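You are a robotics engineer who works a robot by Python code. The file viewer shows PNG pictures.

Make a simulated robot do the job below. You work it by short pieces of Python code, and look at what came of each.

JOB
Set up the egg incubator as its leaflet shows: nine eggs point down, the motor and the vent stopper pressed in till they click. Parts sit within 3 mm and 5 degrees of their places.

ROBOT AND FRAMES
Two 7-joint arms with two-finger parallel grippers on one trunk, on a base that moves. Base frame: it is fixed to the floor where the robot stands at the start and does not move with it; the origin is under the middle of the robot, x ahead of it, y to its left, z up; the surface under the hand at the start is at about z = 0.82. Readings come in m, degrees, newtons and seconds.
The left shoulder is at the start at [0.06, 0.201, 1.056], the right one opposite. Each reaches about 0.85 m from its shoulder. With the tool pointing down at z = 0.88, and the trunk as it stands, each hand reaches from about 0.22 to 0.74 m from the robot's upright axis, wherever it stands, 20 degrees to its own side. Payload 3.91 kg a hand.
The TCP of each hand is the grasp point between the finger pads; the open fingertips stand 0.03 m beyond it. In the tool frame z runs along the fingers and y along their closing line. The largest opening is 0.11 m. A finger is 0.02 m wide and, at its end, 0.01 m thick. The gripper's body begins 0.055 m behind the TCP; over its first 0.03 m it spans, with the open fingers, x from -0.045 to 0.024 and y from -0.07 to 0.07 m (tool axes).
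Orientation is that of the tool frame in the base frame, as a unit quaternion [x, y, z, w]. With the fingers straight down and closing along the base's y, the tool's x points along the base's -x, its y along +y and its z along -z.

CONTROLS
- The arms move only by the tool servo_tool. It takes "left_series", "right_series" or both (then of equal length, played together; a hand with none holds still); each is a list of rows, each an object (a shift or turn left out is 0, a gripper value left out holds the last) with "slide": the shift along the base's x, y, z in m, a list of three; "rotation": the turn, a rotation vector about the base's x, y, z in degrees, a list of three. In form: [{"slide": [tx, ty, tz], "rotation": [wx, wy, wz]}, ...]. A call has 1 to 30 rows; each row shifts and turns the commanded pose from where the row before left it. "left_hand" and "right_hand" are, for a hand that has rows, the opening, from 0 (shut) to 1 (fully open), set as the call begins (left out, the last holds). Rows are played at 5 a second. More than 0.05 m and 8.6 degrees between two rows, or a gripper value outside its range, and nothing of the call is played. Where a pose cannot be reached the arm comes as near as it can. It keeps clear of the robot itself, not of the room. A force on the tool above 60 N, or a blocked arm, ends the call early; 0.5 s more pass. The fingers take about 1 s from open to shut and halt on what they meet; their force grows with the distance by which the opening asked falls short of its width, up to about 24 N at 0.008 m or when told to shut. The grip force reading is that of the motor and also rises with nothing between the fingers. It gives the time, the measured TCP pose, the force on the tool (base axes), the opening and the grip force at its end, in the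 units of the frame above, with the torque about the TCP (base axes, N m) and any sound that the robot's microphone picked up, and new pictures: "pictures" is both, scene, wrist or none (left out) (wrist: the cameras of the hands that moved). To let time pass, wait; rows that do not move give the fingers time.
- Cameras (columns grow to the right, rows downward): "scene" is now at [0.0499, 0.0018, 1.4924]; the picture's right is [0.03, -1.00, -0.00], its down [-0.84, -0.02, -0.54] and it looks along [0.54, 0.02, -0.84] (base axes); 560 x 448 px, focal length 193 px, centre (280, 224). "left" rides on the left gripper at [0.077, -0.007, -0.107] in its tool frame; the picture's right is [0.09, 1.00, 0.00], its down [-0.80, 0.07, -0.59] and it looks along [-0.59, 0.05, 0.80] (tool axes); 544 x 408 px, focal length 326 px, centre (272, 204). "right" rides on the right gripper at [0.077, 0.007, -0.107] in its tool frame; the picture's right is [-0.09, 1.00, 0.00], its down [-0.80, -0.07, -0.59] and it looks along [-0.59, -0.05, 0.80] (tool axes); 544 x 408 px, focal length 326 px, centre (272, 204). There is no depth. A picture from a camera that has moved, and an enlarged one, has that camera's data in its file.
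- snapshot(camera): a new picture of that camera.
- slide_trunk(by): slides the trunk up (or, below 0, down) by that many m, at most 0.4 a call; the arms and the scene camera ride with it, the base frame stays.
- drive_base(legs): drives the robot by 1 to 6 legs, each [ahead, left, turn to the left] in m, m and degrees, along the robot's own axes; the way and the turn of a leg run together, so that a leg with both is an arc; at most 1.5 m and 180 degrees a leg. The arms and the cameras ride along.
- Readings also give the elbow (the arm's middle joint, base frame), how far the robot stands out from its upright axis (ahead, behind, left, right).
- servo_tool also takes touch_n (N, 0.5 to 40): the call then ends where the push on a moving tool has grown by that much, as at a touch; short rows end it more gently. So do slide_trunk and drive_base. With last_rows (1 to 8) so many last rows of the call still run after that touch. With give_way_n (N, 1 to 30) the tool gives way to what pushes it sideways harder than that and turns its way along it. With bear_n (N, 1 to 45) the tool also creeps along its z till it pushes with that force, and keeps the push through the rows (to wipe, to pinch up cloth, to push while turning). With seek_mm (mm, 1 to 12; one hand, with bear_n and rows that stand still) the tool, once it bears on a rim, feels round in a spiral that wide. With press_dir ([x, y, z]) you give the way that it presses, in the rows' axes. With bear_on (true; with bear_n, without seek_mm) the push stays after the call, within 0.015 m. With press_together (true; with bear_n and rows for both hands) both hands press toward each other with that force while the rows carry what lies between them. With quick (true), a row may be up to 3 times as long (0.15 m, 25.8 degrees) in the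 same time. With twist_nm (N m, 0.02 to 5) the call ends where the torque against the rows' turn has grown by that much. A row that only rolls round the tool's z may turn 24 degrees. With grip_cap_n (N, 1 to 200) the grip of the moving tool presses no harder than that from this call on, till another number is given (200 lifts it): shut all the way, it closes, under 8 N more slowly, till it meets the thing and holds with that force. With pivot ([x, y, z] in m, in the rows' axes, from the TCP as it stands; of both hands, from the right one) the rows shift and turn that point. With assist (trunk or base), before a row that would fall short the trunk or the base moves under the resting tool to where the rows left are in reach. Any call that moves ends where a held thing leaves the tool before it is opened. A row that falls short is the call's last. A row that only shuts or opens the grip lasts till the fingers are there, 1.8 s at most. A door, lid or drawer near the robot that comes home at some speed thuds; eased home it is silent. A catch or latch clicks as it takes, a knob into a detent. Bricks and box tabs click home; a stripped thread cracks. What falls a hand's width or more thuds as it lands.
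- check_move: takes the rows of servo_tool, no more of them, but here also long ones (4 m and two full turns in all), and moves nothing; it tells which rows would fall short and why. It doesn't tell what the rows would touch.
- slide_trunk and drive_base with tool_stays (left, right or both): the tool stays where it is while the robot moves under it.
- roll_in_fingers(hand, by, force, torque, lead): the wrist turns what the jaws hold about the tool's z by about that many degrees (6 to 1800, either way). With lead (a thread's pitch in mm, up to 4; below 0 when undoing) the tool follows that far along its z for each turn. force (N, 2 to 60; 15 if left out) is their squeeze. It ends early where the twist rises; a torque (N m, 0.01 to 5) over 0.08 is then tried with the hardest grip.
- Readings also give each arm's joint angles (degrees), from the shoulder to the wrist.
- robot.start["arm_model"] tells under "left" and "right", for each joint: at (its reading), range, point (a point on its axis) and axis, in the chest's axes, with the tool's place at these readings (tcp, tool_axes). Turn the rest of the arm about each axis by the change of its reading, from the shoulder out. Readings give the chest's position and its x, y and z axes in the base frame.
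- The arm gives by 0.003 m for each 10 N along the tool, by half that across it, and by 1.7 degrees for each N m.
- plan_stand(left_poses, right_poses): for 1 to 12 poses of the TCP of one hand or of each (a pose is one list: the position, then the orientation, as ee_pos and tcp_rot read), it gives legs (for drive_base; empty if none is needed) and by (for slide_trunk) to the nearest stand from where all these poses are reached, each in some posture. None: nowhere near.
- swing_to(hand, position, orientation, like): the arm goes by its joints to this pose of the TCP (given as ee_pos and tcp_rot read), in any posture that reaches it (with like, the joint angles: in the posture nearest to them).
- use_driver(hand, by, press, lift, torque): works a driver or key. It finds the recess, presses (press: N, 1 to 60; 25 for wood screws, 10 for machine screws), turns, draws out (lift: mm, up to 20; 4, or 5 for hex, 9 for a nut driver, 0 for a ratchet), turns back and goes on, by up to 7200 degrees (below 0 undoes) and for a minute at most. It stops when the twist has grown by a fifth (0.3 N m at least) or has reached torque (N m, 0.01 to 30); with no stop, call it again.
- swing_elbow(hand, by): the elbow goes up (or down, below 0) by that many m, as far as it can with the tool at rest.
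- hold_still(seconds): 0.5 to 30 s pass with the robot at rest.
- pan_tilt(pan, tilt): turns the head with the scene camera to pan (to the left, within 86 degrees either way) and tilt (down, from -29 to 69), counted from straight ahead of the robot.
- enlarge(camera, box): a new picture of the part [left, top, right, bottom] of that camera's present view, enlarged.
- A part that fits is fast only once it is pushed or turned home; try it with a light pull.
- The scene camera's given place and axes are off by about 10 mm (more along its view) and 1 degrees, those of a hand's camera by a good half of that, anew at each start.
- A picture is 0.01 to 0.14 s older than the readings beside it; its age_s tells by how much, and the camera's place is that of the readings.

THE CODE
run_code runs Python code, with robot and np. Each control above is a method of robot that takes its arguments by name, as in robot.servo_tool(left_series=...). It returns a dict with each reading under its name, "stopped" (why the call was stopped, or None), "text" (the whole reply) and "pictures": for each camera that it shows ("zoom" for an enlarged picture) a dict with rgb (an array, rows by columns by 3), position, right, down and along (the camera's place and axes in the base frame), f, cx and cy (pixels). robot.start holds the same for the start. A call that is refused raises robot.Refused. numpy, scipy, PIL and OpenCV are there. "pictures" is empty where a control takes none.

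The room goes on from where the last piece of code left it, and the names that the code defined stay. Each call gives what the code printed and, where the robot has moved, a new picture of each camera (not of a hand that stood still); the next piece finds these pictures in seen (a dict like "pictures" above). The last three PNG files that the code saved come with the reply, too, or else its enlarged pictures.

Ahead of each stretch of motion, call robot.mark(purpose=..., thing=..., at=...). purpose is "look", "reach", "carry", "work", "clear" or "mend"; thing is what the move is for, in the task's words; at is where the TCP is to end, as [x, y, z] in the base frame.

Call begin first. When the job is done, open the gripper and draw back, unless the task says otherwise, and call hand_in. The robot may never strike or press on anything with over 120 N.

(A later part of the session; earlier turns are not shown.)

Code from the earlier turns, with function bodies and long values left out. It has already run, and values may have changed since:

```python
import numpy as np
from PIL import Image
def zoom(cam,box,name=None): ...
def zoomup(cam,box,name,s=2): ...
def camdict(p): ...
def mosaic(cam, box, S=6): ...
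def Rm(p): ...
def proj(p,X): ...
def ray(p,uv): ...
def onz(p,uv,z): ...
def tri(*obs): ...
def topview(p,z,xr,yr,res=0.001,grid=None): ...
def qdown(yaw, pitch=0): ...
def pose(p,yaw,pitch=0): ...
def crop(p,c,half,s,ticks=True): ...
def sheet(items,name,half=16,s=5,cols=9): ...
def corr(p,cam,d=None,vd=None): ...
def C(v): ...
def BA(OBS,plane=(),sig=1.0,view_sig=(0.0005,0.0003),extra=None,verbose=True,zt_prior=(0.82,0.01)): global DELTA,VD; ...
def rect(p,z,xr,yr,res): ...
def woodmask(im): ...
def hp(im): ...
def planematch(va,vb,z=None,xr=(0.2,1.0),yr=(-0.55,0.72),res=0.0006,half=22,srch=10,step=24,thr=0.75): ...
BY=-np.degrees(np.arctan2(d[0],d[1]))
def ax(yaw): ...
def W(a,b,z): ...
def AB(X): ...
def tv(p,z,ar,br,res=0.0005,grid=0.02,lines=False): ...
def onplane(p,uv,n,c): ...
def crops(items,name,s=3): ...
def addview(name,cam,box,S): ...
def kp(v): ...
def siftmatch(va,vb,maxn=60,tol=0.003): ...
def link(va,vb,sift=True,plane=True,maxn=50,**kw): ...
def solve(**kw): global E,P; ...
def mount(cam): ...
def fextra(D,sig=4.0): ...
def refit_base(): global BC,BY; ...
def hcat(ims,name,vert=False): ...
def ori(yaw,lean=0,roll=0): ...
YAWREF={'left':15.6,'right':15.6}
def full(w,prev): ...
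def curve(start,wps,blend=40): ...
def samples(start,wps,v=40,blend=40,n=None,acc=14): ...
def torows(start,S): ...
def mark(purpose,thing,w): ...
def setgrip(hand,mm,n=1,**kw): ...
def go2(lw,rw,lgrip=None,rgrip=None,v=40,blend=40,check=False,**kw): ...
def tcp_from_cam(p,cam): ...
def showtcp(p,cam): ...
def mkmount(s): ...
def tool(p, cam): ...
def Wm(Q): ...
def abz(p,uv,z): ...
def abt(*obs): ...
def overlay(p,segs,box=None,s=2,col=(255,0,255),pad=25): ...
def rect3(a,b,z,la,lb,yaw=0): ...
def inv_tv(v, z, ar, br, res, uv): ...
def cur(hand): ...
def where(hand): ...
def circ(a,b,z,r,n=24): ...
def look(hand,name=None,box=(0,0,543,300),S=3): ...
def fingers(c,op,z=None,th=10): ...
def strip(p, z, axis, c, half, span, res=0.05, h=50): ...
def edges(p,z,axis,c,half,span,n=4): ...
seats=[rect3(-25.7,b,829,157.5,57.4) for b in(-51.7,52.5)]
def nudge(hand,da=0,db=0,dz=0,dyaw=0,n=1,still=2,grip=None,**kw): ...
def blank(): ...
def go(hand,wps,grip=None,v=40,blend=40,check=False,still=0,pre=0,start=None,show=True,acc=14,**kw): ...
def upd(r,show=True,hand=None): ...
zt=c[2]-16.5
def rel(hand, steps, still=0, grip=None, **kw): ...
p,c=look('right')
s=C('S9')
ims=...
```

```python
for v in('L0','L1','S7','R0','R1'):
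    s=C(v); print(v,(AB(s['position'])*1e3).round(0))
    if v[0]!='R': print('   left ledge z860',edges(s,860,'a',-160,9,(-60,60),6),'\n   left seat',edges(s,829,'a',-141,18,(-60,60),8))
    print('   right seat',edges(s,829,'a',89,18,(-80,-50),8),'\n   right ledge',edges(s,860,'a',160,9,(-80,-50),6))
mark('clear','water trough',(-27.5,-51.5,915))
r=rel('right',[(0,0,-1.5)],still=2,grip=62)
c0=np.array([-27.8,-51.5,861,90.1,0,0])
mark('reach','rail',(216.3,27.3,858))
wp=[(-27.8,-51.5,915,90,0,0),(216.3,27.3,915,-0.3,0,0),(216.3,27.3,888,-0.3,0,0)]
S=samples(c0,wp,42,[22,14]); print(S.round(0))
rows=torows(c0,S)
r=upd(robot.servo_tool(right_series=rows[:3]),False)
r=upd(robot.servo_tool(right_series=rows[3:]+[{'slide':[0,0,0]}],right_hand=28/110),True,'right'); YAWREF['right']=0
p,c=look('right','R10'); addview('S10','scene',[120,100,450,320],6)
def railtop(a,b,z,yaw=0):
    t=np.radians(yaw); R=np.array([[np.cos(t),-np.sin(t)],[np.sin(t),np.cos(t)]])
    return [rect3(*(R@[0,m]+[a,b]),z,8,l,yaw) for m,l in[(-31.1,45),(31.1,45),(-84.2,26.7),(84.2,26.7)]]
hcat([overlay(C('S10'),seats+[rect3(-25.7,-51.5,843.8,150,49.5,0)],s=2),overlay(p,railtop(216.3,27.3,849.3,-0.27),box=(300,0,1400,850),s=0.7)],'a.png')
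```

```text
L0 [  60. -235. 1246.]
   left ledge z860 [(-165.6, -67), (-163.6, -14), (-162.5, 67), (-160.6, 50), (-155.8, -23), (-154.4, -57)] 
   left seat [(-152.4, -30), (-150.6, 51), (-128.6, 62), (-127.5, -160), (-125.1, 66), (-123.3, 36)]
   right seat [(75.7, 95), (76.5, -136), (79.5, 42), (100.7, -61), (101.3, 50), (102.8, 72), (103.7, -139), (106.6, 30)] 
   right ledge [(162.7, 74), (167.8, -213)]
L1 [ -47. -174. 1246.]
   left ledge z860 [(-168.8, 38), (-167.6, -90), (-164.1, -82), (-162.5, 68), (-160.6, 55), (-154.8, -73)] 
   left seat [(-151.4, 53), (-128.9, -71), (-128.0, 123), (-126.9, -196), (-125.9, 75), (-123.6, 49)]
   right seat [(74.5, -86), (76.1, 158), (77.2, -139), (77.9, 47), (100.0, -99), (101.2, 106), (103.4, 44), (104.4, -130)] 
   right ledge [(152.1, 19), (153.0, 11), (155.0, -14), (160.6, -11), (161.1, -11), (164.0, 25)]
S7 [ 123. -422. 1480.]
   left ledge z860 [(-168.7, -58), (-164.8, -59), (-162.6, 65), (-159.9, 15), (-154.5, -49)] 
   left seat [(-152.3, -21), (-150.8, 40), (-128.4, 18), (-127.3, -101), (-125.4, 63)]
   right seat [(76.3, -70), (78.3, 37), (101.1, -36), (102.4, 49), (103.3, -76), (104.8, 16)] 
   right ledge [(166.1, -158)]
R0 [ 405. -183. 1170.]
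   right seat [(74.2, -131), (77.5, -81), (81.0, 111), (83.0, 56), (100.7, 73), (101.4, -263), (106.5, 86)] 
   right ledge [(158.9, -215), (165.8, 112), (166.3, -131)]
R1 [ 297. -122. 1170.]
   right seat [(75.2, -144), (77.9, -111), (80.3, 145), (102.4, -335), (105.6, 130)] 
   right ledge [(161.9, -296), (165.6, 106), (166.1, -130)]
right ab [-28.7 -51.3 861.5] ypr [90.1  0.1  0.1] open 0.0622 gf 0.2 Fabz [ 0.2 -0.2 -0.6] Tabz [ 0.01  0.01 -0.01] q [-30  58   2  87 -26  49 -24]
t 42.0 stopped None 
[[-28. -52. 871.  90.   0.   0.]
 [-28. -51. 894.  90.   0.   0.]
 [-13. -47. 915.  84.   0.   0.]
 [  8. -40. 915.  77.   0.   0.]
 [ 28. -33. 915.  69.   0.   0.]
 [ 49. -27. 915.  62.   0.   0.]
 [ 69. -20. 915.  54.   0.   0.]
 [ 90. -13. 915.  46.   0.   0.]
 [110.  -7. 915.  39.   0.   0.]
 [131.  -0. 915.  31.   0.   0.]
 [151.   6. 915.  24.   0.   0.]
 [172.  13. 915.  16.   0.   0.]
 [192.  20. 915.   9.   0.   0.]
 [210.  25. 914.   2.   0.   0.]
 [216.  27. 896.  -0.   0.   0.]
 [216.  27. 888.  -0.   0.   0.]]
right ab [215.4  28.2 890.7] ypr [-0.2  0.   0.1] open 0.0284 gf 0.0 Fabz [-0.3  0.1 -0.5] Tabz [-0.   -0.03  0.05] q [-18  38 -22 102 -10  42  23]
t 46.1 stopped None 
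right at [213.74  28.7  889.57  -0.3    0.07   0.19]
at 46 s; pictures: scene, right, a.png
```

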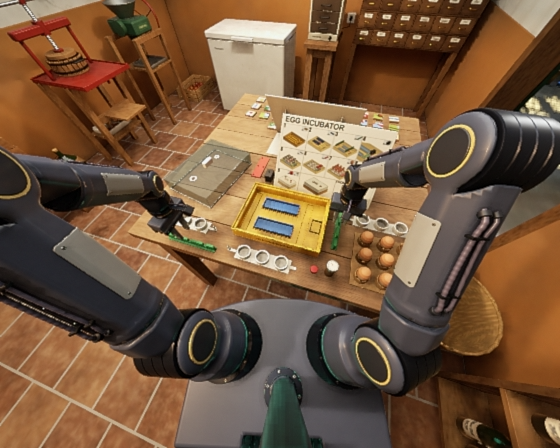

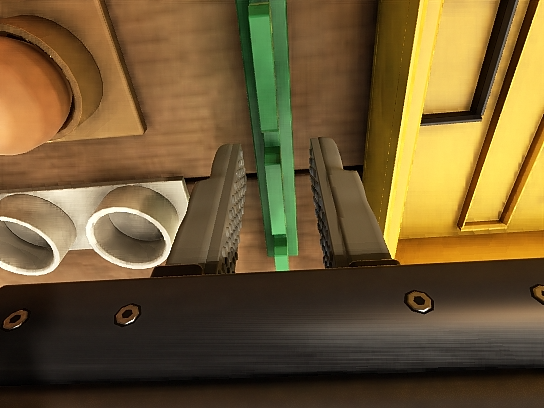

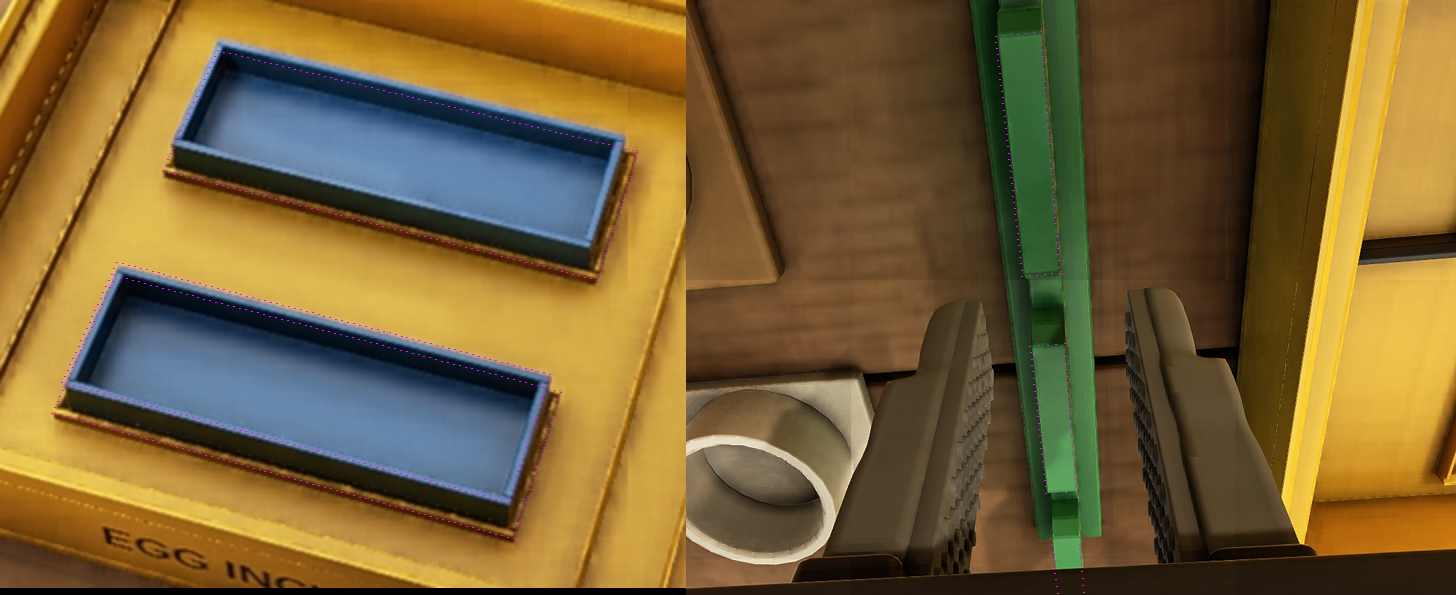

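```python
r=go('right',[(215.9,27.3,872,-0.3,0,0),(215.9,27.3,856,-0.3,0,0)],start=c,v=20,blend=8)
r=setgrip('right',0)
c0=np.array([215.9,27.3,856,-0.3,0,0])
mark('carry','rail',(89.4,0.5,864.5))
r=go('right',[(215.9,27.3,925,0,0,0),(89.4,0.5,925,0,0,0),(89.4,0.5,874,0,0,0)],start=c0,v=34,blend=[16,16],acc=9,still=1)
p,c=look('right','R11'); addview('S11','scene',[215,170,350,265],6)
zt=c[2]-6.7
rseat=[rect3(89.4,0.5,829,28.6,207)]
print('web',edges(p,zt,'a',c[0],8,(c[1]-45,c[1]-20)),'tooth end',edges(p,zt,'b',c[1]-8.6,5,(c[0]-2,c[0]+2)),edges(p,zt,'b',c[1]-53.6,5,(c[0]-2,c[0]+2)))
print('seat',edges(p,829,'a',89.4,20,(-50,-30),8))
hcat([overlay(C('S11'),rseat+railtop(c[0],c[1],zt),s=2),overlay(p,rseat+railtop(c[0],c[1],zt),box=(200,0,1500,850),s=0.9)],'a.png')
```

```text
right ab [215.9  27.2 856.1] ypr [-0.1 -0.1  0.2] open 0.0284 gf 0.0 Fabz [ 0.7 -0.7  0.1] Tabz [ 0.   -0.01  0.02] q [-16  42 -21 103 -10  37  23]
t 47.8 stopped None 
right ab [216.1  27.2 855.9] ypr [-0.2  0.5  0.1] open 0.0078 gf 23.8 Fabz [-0.2 -0.1  0. ] Tabz [-0.03 -0.01 -0.01] q [-16  43 -21 103  -9  38  23]
t 48.5 stopped None 
right ab [ 90.   -0.  873.3] ypr [-0.2  0.1 -0.1] open 0.0078 gf 23.5 Fabz [-0.5  0.1  0.1] Tabz [-0.03  0.    0.02] q [-30  49 -19  97  -8  42  39]
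t 51.1 stopped None 
right at [ 89.33  -0.57 873.18  -0.19  -0.01  -0.03]
web [(85.1, 258), (85.3, -206), (96.8, 223), (97.1, -221)] tooth end [(-10.1, -26), (-9.7, 25), (-9.4, -50), (-8.2, -12)] [(-58.7, 89), (-58.4, -98), (-54.8, 28), (-54.2, 53)]
seat [(76.4, -139), (77.7, 144), (85.2, 244), (85.5, -221), (96.4, -128), (101.2, 307), (101.5, -341), (104.3, -175)]
at 51 s; pictures: scene, right, a.png
```

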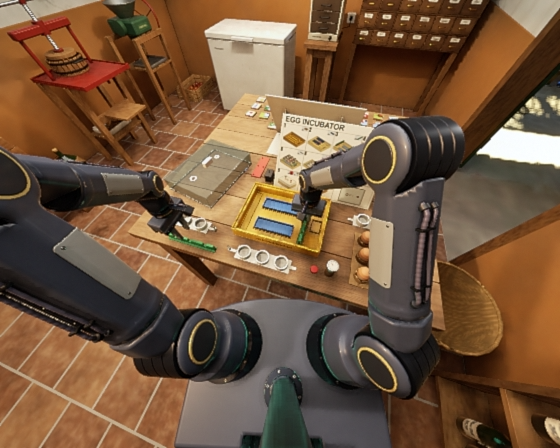

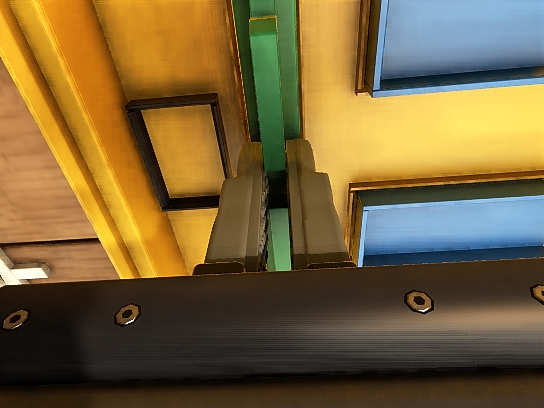

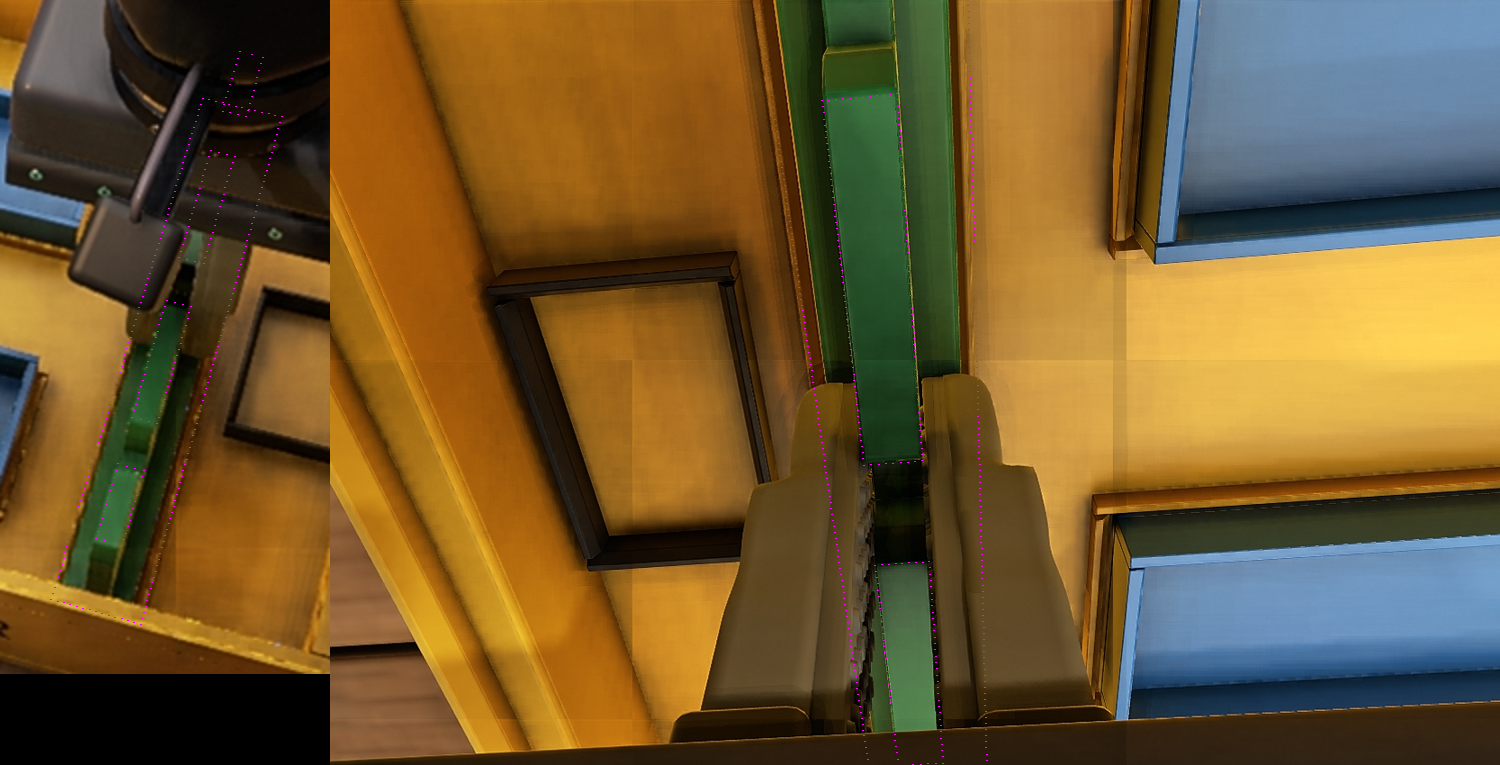

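```python
print('far seat front ridge',edges(p,829,'b',24.5,7,(25,48),6))
hcat([tv(C(v),0.832,(0.10,0.165),(-0.04,0.04),0.00015,0.005) for v in('R11','L1','S7')],'a.png')
```

```text
far seat front ridge [(22.9, -109), (25.9, 91), (27.6, -283), (28.5, 63), (28.7, -67)]
at 51 s; pictures: a.png
```

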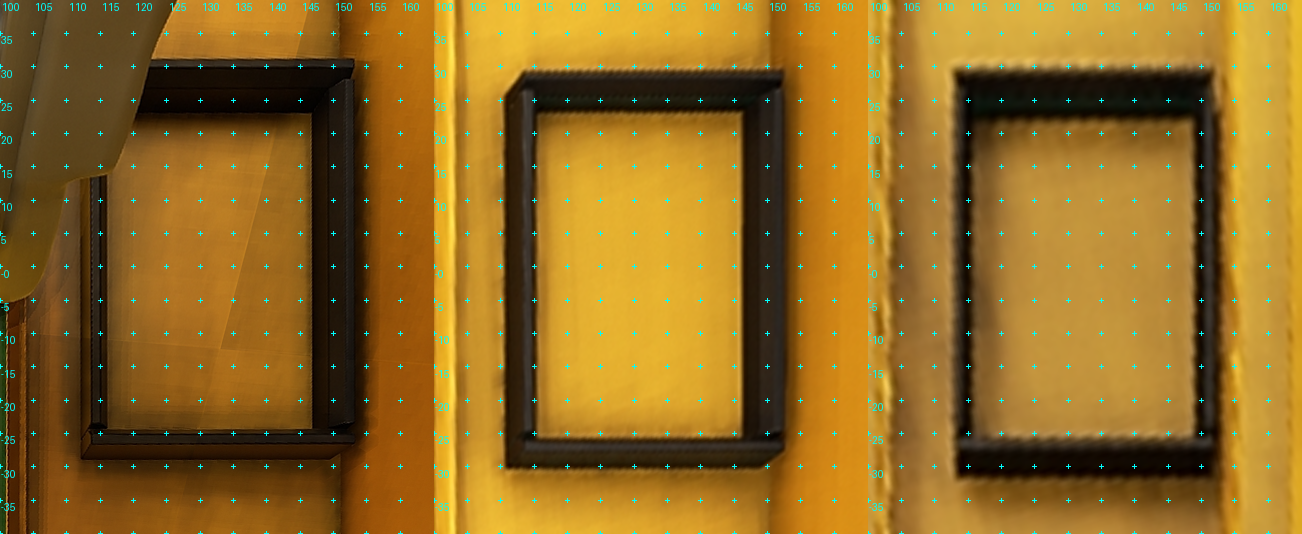

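```python
r=rel('right',[(0.2,2.8,-1.5,0.2),(0,0,-3),(0,0,-2.5),(0,0,-2),(0,0,-1.5),(0,0,-1.5)],touch_n=3)
p,c=look('right','R12')
print('far seat front ridge',edges(p,829,'b',24.5,7,(25,48),6))
zt=c[2]-6.7
print('seat',edges(p,829,'a',89.4,20,(-50,-30),8))
addview('S12','scene',[215,170,350,265],6)
hcat([overlay(C('S12'),rseat+railtop(89.4,0.6,858),s=2),overlay(p,rseat+railtop(c[0],c[1],zt),box=(200,0,1500,850),s=0.8)],'a.png')
```

```text
right ab [ 90.    2.5 865.5] ypr [ 0.2  0.1 -0.1] open 0.0078 gf 24.1 Fabz [-1.3 -0.5  0.1] Tabz [-0.02 -0.01 -0.01] q [-30  50 -19  96  -8  42  38]
t 52.8 stopped stopped in row 6 (right hand): the force on the tool changed by as much as was asked; the commanded pose now lies on the row's line, as far along as the tool got 
right at [ 89.1    1.74 864.81   0.24  -0.    -0.1 ]
far seat front ridge [(21.9, -110), (25.0, 86), (26.7, -276), (27.5, 65), (27.8, -70)]
seat [(75.7, -205), (77.6, -146), (85.3, 242), (85.5, -243), (95.8, -145), (100.4, 141), (102.4, 187), (103.4, -240)]
at 53 s; pictures: scene, right, a.png
```

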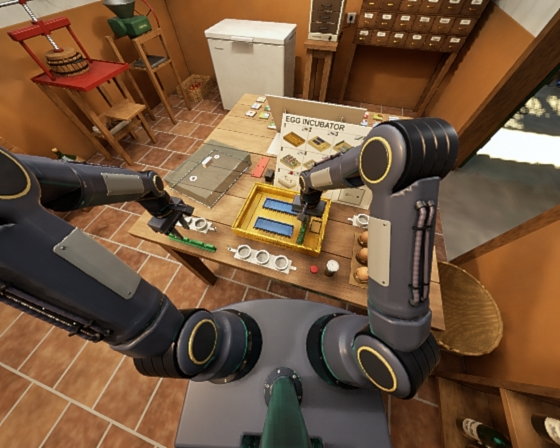

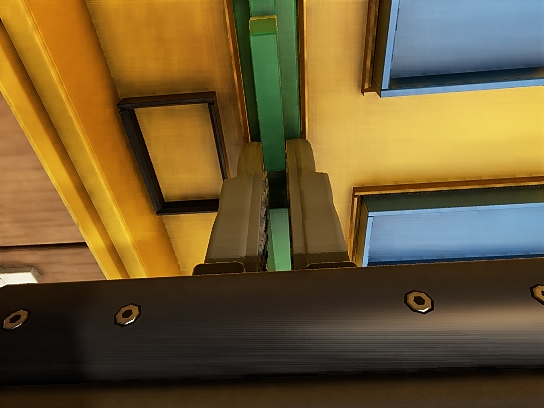

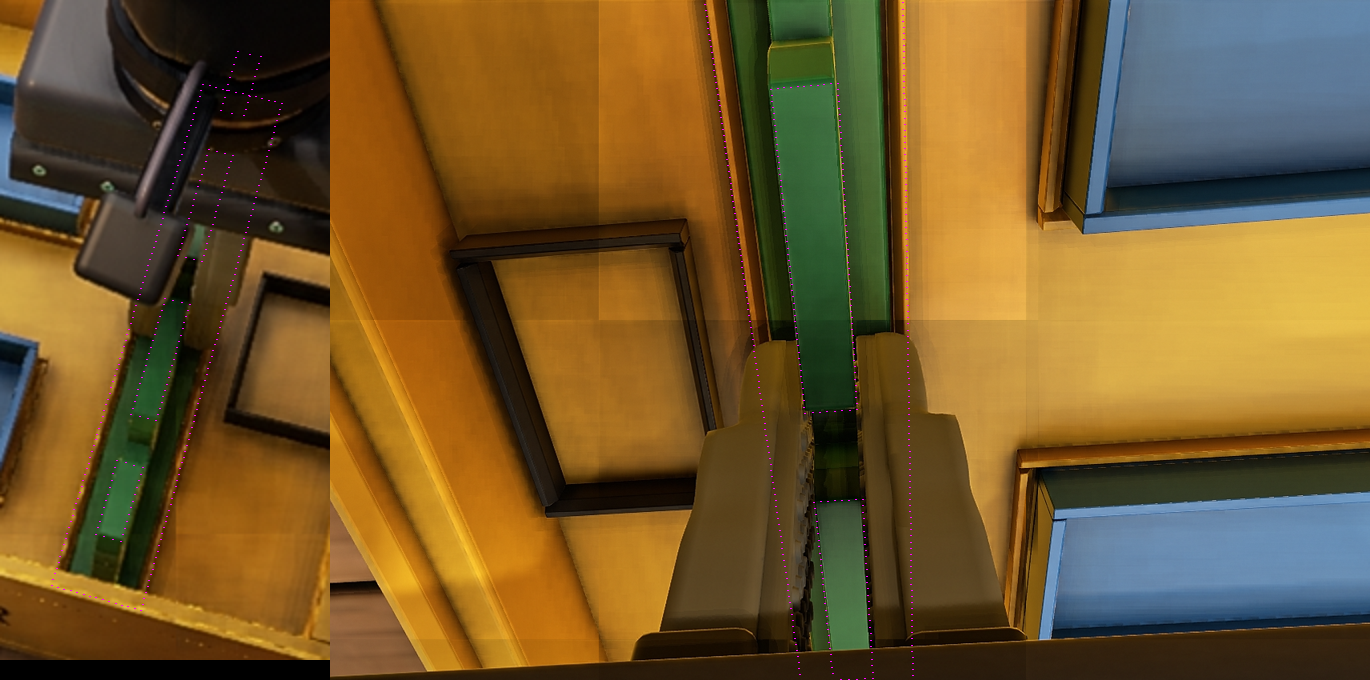

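```python
def go2(lw,rw,lgrip=None,rgrip=None,v=40,blend=40,check=False,sl=None,sr=None,still=1,**kw):
    sl=cur('left') if sl is None else np.array(sl,float); sr=cur('right') if sr is None else np.array(sr,float)
    bl,br=blend if isinstance(blend,tuple) else (blend,blend)
    n=max(len(samples(sl,lw,v,bl)),len(samples(sr,rw,v,br))); Z=[{'slide':[0,0,0]}]*still
    SL,SR=samples(sl,lw,v,bl,n),samples(sr,rw,v,br,n); L,R=torows(sl,SL)+Z,torows(sr,SR)+Z
    if check: print(n,robot.check_move(left_series=L[:30],right_series=R[:30])['text'][:600]); return
    if lgrip is not None: kw['left_hand']=float(lgrip/110)
    if rgrip is not None: kw['right_hand']=float(rgrip/110)
    for i in range(0,len(L),30):
        r=robot.servo_tool(left_series=L[i:i+30],right_series=R[i:i+30],**kw)
        if r['stopped']: break
    YAWREF['left']=SL[-1][3]; YAWREF['right']=SR[-1][3]; return upd(r)
mark('clear','rail',(250,-20,965))
r=setgrip('right',24)
mark('reach','rail',(-333.5,-205.5,868.3))
sl=tool(C('L2'),'left'); print(sl)
r=go2([(-333.5,-205.5,900,90.1,0,0),(-333.5,-205.5,868.3,90.1,0,0)],[(89.4,0.8,935,0,0,0),(250,-20,965,0,0,0)],sl=sl,sr=(89.4,0.8,864.8,0.2,0,0),blend=(15,30))
p,c=look('left','L13')
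zt=849.3
print('web',edges(p,zt,'b',-205.5,8,(-290,-260)),'tooth end',edges(p,zt,'a',-311,5,(-207,-204)),edges(p,zt,'a',-293.7,5,(-207,-204)))
overlay(p,railtop(-302.4,-205.5,zt,90.1),box=(400,0,1300,850),s=0.8).save('a.png')
```

```text
right ab [ 90.5   2.  864.8] ypr [ 0.2  0.2 -0.3] open 0.0238 gf 0.1 Fabz [-0.3 -0.1 -0.4] Tabz [-0.02 -0.01 -0.01] q [-30  50 -19  96  -8  42  38]
t 53.4 stopped None 
[-298.3916 -205.5205  930.3966   90.0549   -0.0395    0.0876]
left ab [-334.5 -204.6  868.5] ypr [90.1  0.2  0.1] open 0.0296 gf 0.0 Fabz [0.6 0.5 0. ] Tabz [-0.01  0.02 -0.01] q [ 10  28 -22 109 -13  36  56]
right ab [252.  -17.1 967.4] ypr [ 0.2  0.1 -0.1] open 0.0238 gf 0.0 Fabz [-0.5  0.5  0.5] Tabz [-0.    0.01  0.03] q [-23  21 -25 110 -14  51  24]
t 55.5 stopped None 
left at [-333.95 -205.34  868.32   90.01   -0.07    0.08]
web [(-211.6, 155), (-208.7, 132), (-201.3, -80), (-199.9, -71)] tooth end [(-311.2, 18), (-310.7, -62), (-310.3, 68), (-309.7, -36)] [(-294.2, 27), (-293.9, -19), (-292.9, 58), (-292.3, 29)]
at 55 s; pictures: scene, right, left, a.png
```

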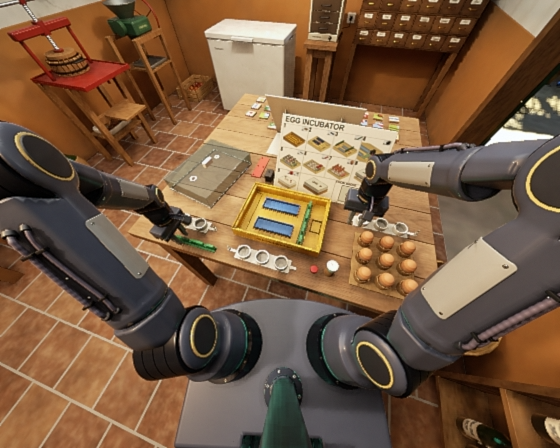

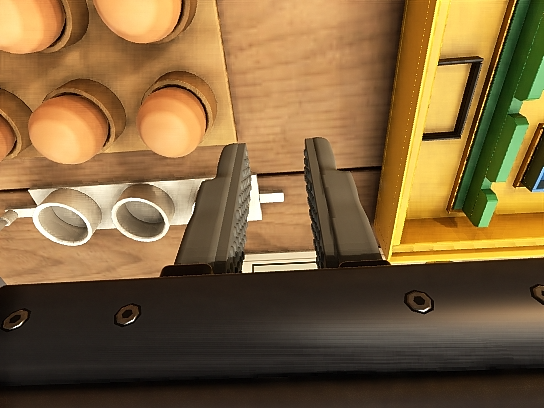

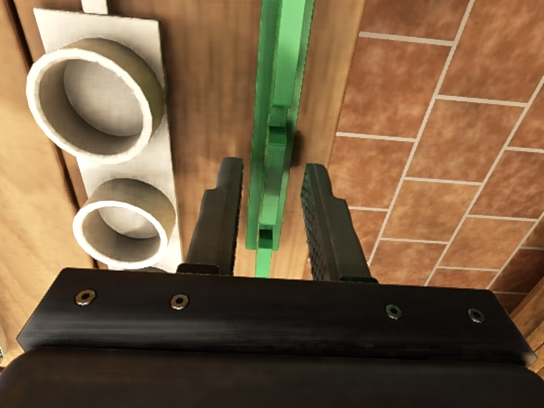

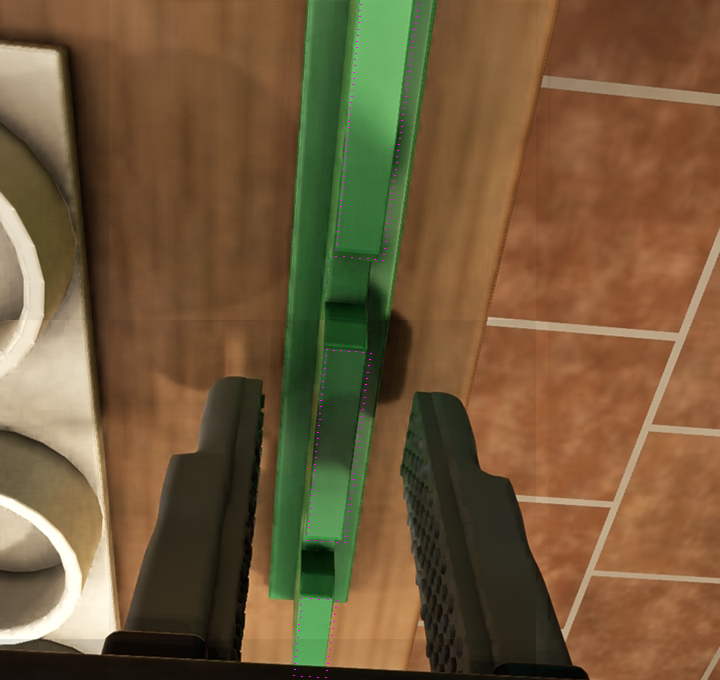

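```python
r=setgrip('left',0)
c0=np.array([-333.9,-205.2,868.3,90.05,0,0])
mark('carry','rail',(-131.7,32.7,878))
wp=[(-333.9,-205.2,940,90,0,0),(-190,-110,945,45,0,4),(-131.7,32.7,940,0,0,10),(-131.7,32.7,893,0,0,10)]
go('left',wp,start=c0,check=True)
r=go('left',wp,start=c0,v=36,blend=[25,60,18],acc=9,still=1)
p,c=look('left','L14'); addview('S14','scene',[215,170,350,265],6)
def intool(c,q):  # points given in tool axes (mm) -> abz
    return AB(W(*(c[:3]/1e3))+ori(*c[3:]).apply(np.array(q,float)/1e3))*1e3
def toolrect(c,x0,x1,y0,y1,z): return intool(c,[(x0,y0,z),(x1,y0,z),(x1,y1,z),(x0,y1,z),(x0,y0,z)])
rail=[toolrect(c,32.1+m-l/2,32.1+m+l/2,-4,4,19) for m,l in[(-31.1,45),(31.1,45),(-84.2,26.7),(84.2,26.7)]]
foot=toolrect(c,32.1-100,32.1+100,-11,11,50.8); print(foot.round(1))
lseat=[rect3(-141.4,0.6,829,28.6,207),np.array([[-155.2,-110,858.5],[-155.2,110,858.5]])]
print('seat ridge',edges(p,829,'a',-128,6,(-50,-10),6),'ledge',edges(p,858.5,'a',-155,9,(-30,10),6),'far seat front ridge',edges(p,829,'b',24.5,7,(-98,-70),6))
hcat([overlay(C('S14'),lseat+rail,s=2),overlay(p,lseat+rail+[foot],box=(200,0,1500,850),s=0.9)],'a.png')
```

```text
left ab [-335.  -206.8  869.2] ypr [90.1  0.2  0.1] open 0.0071 gf 22.9 Fabz [ 0.  -0.3  0.5] Tabz [ 0.02 -0.03 -0.01] q [ 10  28 -22 108 -13  36  56]
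t 56.8 stopped None 
18 rows: every row is in reach
left ab [-131.7   33.6  892.7] ypr [ 0.1 -0.1  9.9] open 0.0071 gf 24.2 Fabz [-0.4 -0.  -0.8] Tabz [ 0.   -0.04  0.01] q [-14  53  -2  78 -34  58  17]
t 61.4 stopped None 
left at [-131.31   32.25  892.1     0.04    0.15    9.98]
[[-129.3  100.3  840.3]
 [-129.2  -99.7  839.8]
 [-150.9  -99.7  843.6]
 [-151.   100.3  844.1]
 [-129.3  100.3  840.3]]
seat ridge [(-131.5, 48), (-131.2, -77), (-128.5, 125), (-127.3, -24), (-126.2, -42), (-125.7, -34)] ledge [(-160.1, 99), (-155.9, -54), (-155.3, -155), (-154.7, -67), (-146.9, -72), (-146.3, 90)] far seat front ridge [(23.0, -43), (24.5, 92), (25.0, 69), (25.4, -66), (26.7, -114), (27.2, -92)]
at 61 s; pictures: scene, left, a.png
```

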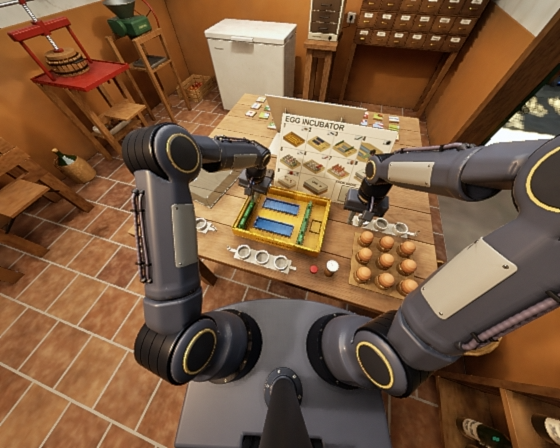

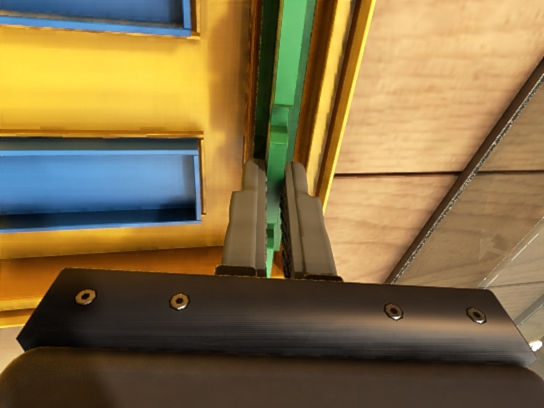

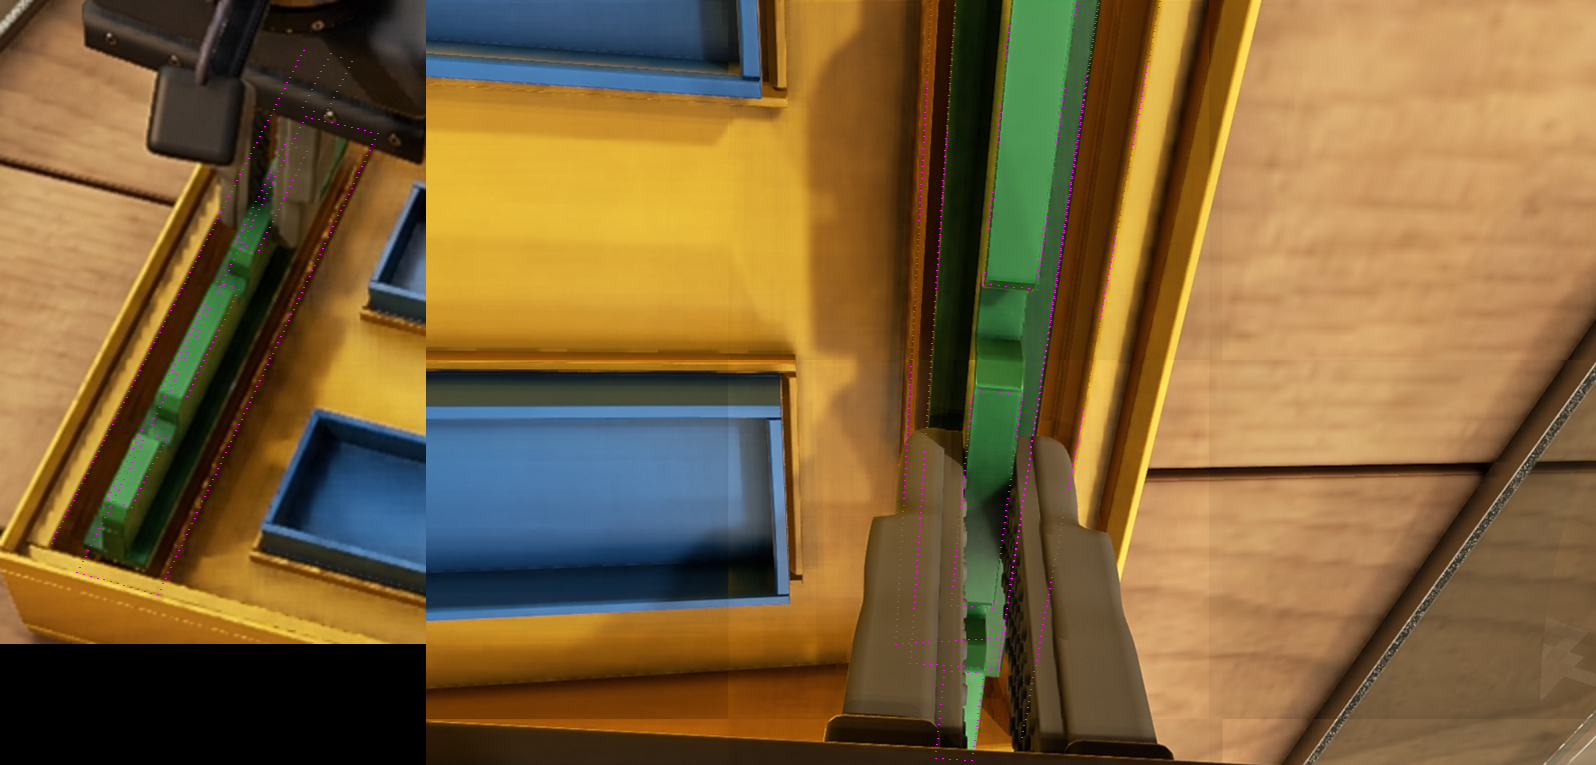

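```python
r=rel('left',[(-0.8,1.0,-3),(0,0,-4),(0,0,-3),(0,0,-2),(0,0,-2),(0,0,-1.5),(0,0,-1.5)],touch_n=3)
p,c=look('left','L15')
foot=toolrect(c,32.1-100,32.1+100,-11,11,50.8); print(foot.round(1))
print('seat ridge',edges(p,829,'a',-128,6,(-50,-10),6),'ledge',edges(p,858.5,'a',-155,9,(-30,10),6),'far seat front ridge',edges(p,829,'b',24.5,7,(-98,-70),6))
blank()
```

```text
left ab [-131.4   35.   878.1] ypr [-0.1 -0.  10. ] open 0.0071 gf 23.9 Fabz [-0.2 -0.4 -0.3] Tabz [-0.03  0.02 -0.04] q [-14  54  -2  78 -34  57  17]
t 63.5 stopped stopped in row 7 (left hand): the force on the tool changed by as much as was asked; the commanded pose now lies on the row's line, as far along as the tool got 
left at [-131.84   34.    878.56   -0.13    0.05    9.94]
[[-129.6  101.9  826.7]
 [-130.1  -98.1  826.5]
 [-151.7  -98.   830.3]
 [-151.3  102.   830.5]
 [-129.6  101.9  826.7]]
seat ridge [(-129.7, 49), (-128.8, -24), (-127.7, 73), (-126.5, -26), (-126.1, -34), (-123.6, 13)] ledge [(-162.6, 40), (-160.9, 106), (-156.6, -49), (-156.1, -76), (-155.5, -80), (-155.0, -53)] far seat front ridge [(23.2, -40), (26.1, 139), (26.4, -95), (27.8, -66), (28.2, -119), (28.6, 43)]
at 63 s; pictures: scene, left, z.png
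```

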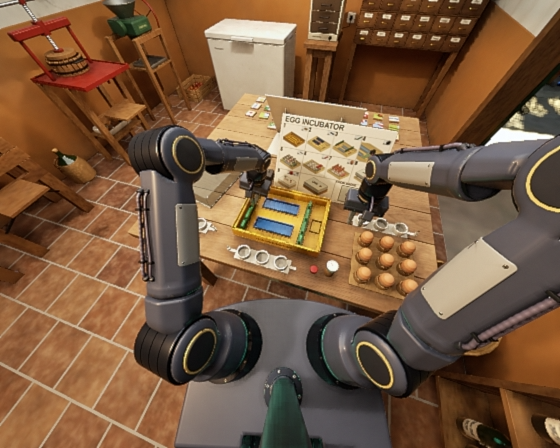

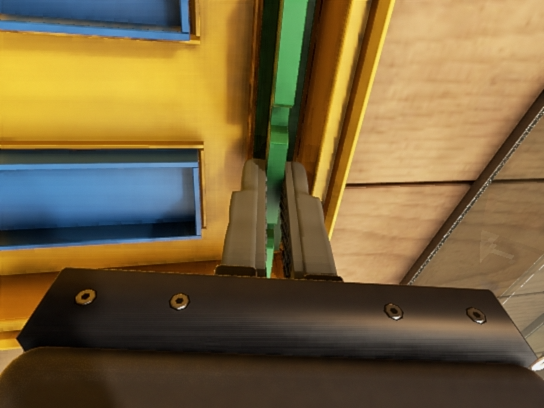

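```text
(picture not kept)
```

```python
mark('clear','rail',(-125,33,990))
r=setgrip('left',11.5)
c0=np.array([-131.8,33,878.3,0,0,10])
r=go('left',[(-128.3,33,898,0,0,10),(-125,33,990,0,0,0)],start=c0,v=30,acc=7,blend=8,still=1)
p,c=look('left','L16'); addview('S16','scene',[120,100,450,320],6)
hcat([overlay(C('S16'),railtop(-141,0.6,858)+railtop(89.4,0.6,858),s=2),overlay(p,railtop(-141,0.6,858),box=(300,0,1500,850),s=0.9)],'a.png')
hcat([tv(C(v),0.862,(-0.25,-0.08),(0.15,0.35),0.0004,0.02) for v in('S10','S1','L1','L16')],'b.png')
```

```text
left ab [-132.2   34.   877.7] ypr [-0.   0.1  9.8] open 0.0113 gf 0.0 Fabz [ 1.3  0.2 -0.2] Tabz [ 0.02 -0.    0.  ] q [-13  54  -2  78 -34  57  17]
t 64.2 stopped None 
left ab [-126.    34.6  989.7] ypr [-0.2  0.1  0.1] open 0.0114 gf 0.1 Fabz [-1.  -0.2  0.6] Tabz [-0.04 -0.    0.04] q [-11  45   4  71 -24  71   8]
t 66.2 stopped None 
left at [-125.77   34.19  989.76   -0.08   -0.04    0.19]
at 66 s; pictures: scene, left, b.png
```

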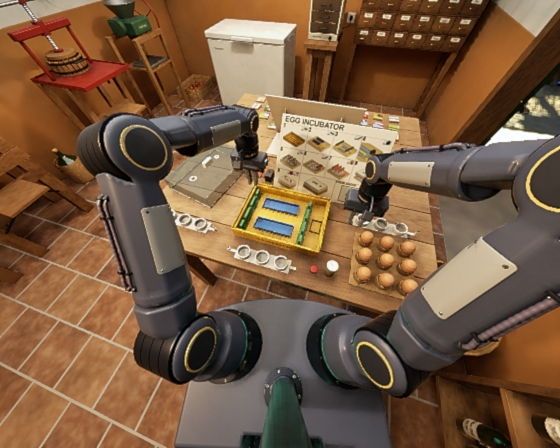

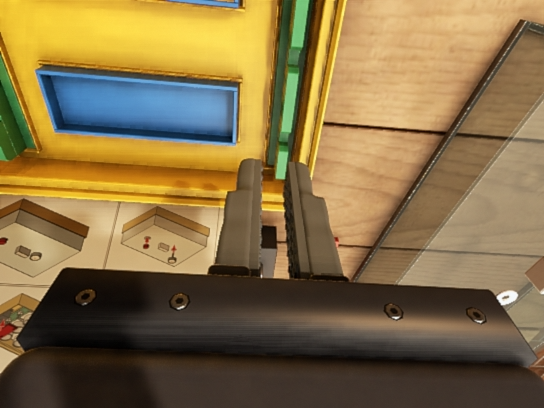

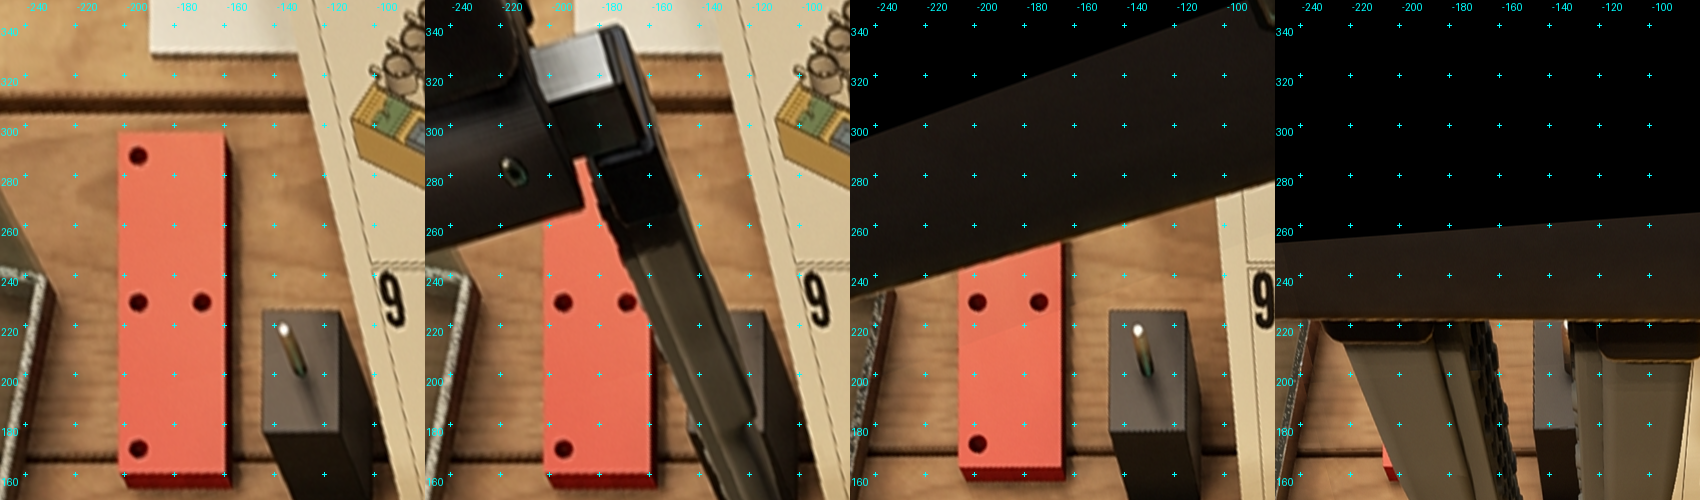

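```python
for v in('S10','L1','S0'):
    s=C(v); print(v,'motor bottom front',edges(s,817.5,'b',178,12,(-140,-122)),'link bottom front',edges(s,817.5,'b',187,10,(-205,-175)))
def boxsegs(a,b,z0,z1,la,lb,yaw=0):
    t,u=rect3(a,b,z1,la,lb,yaw),rect3(a,b,z0,la,lb,yaw); return [t,u]+[np.array([t[i],u[i]]) for i in range(4)]
mot=boxsegs(-130.3,202,817.5,861.5,31.5,50); lk=boxsegs(-191,260,817.5,825.5,45,144)
im1=overlay(C('S16'),railtop(-141,0.6,858)+railtop(89.4,0.6,858),s=2); im2=overlay(p,railtop(-141,0.6,858),box=(600,0,1200,700),s=0.9)
hcat([im1,im2],'c.png')
hcat([overlay(C('S10'),mot+lk,s=4),overlay(C('L1'),mot+lk,s=3)],'d.png')
```

```text
S10 motor bottom front [(167.7, 33), (169.5, -80), (184.5, -33)] link bottom front [(189.9, -6), (192.0, -4), (195.8, -24)]
L1 motor bottom front [(183.0, 8), (184.3, -42)] link bottom front [(189.7, -6), (190.9, -7), (192.3, -10), (195.8, -27)]
S0 motor bottom front [(166.3, 30), (172.7, 31), (174.6, -84), (184.5, -32)] link bottom front [(189.5, -6), (195.6, -24)]
at 66 s; pictures: c.png, d.png
```

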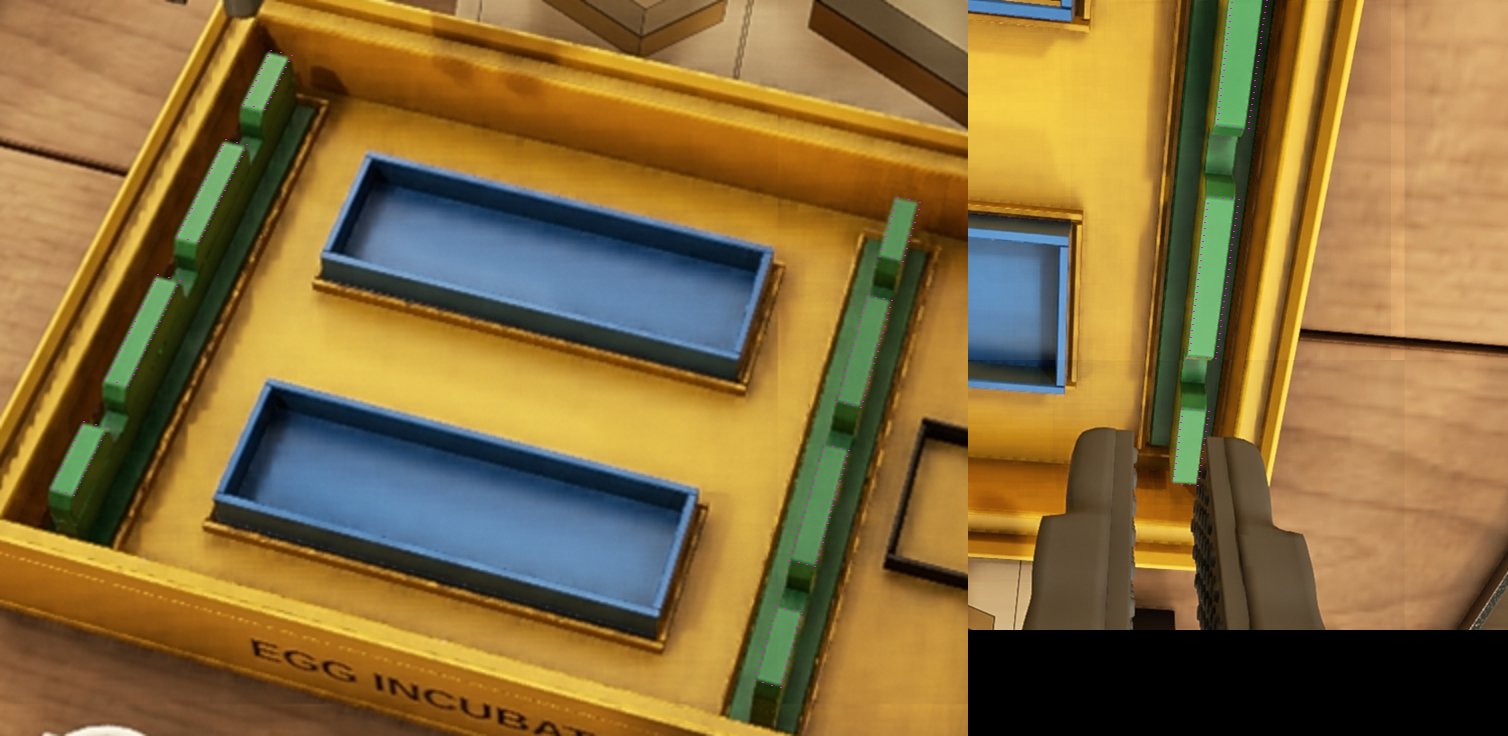

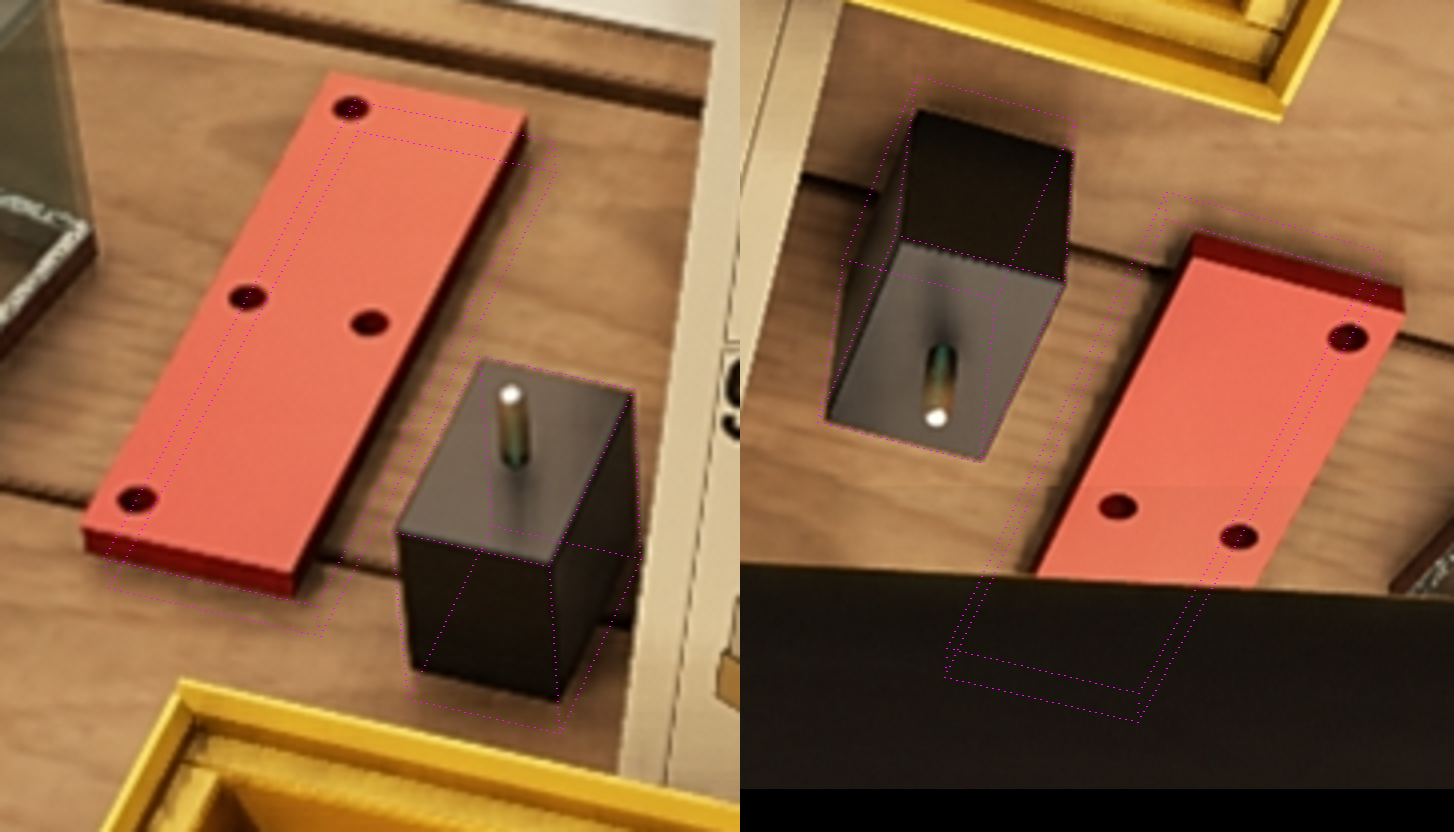

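```python
print('TL',abt((C('S0'),(913,101)),(C('S1'),(977,81))),'TR',abt((C('S0'),(1547,197)),(C('S1'),(1666,188))))
ea,eb=ax(BY)
n=eb*(1080-821.5)-np.array([0,0,1.])*(311-153.4); n/=np.linalg.norm(n); cc=n@Wm((0,153.4,821.5))[0]
for v,uvs in {'S1':[(977,81),(950,290),(921,510)],'L1':[(201.67*3+215/3.4,615+80/3.4),(201.67*3+62/3.4,615+700/3.4)],'L16':[(225*3,208*3),(213*3,265*3)]}.items():
    print(v,[(AB(onplane(C(v),uv,n,cc))*1e3).round(1).tolist() for uv in uvs])
# gripper bulk: overlay guesses on scene views
def grip_model(c):
    out=[]
    def bx(x0,x1,y0,y1,z0,z1):
        t,u=toolrect(c,x0,x1,y0,y1,z0),toolrect(c,x0,x1,y0,y1,z1); return [t,u]+[np.array([t[i],u[i]]) for i in range(4)]
    out+=bx(-45,24,-70,70,-55,-85); out+=bx(-32,32,-70,70,-85,-125); out+=bx(65,105,-25,25,-95,-135)
    t=np.linspace(0,2*np.pi,17); out+=[intool(c,np.c_[42*np.cos(t),42*np.sin(t),np.full(17,z)]) for z in(-125,-160)]
    return out
YAWREF['right']=90
hcat([overlay(C('S8'),grip_model(tool(C('R8'),'right')),s=2),overlay(C('S14'),grip_model(tool(C('L14'),'left')),s=2),overlay(C('S3'),grip_model(tool(C('R3'),'right')),s=1.4)],'e.png')
YAWREF['right']=0
```

```text
TL (array([ -96. ,  300.7, 1082.3]), array([0.08, 0.08])) TR (array([ 326.2,  321. , 1073. ]), array([0.22, 0.22]))
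S1 [[-98.7, 309.4, 1077.4], [-97.4, 242.8, 968.1], [-96.3, 160.5, 833.2]]
L1 [[-95.1, 157.2, 827.8], [-96.1, 209.3, 913.2]]
L16 [[-90.5, 157.0, 827.5], [-84.2, 188.3, 878.7]]
at 66 s; pictures: none, as the robot has not moved
```

```python
_h=hcat
def hcat(ims,name,vert=False,mx=1700):
    _h(ims,name,vert); im=Image.open(name)
    if max(im.size)>mx: k=mx/max(im.size); im.resize((int(im.width*k),int(im.height*k)),Image.LANCZOS).save(name)
YAWREF['right']=90
hcat([overlay(C('S8'),grip_model(tool(C('R8'),'right')),s=1.5),overlay(C('S14'),grip_model(tool(C('L14'),'left')),s=1.5),overlay(C('S3'),grip_model(tool(C('R3'),'right')),s=1.1)],'e.png')
YAWREF['right']=0
```

```text
at 66 s; pictures: e.png
```

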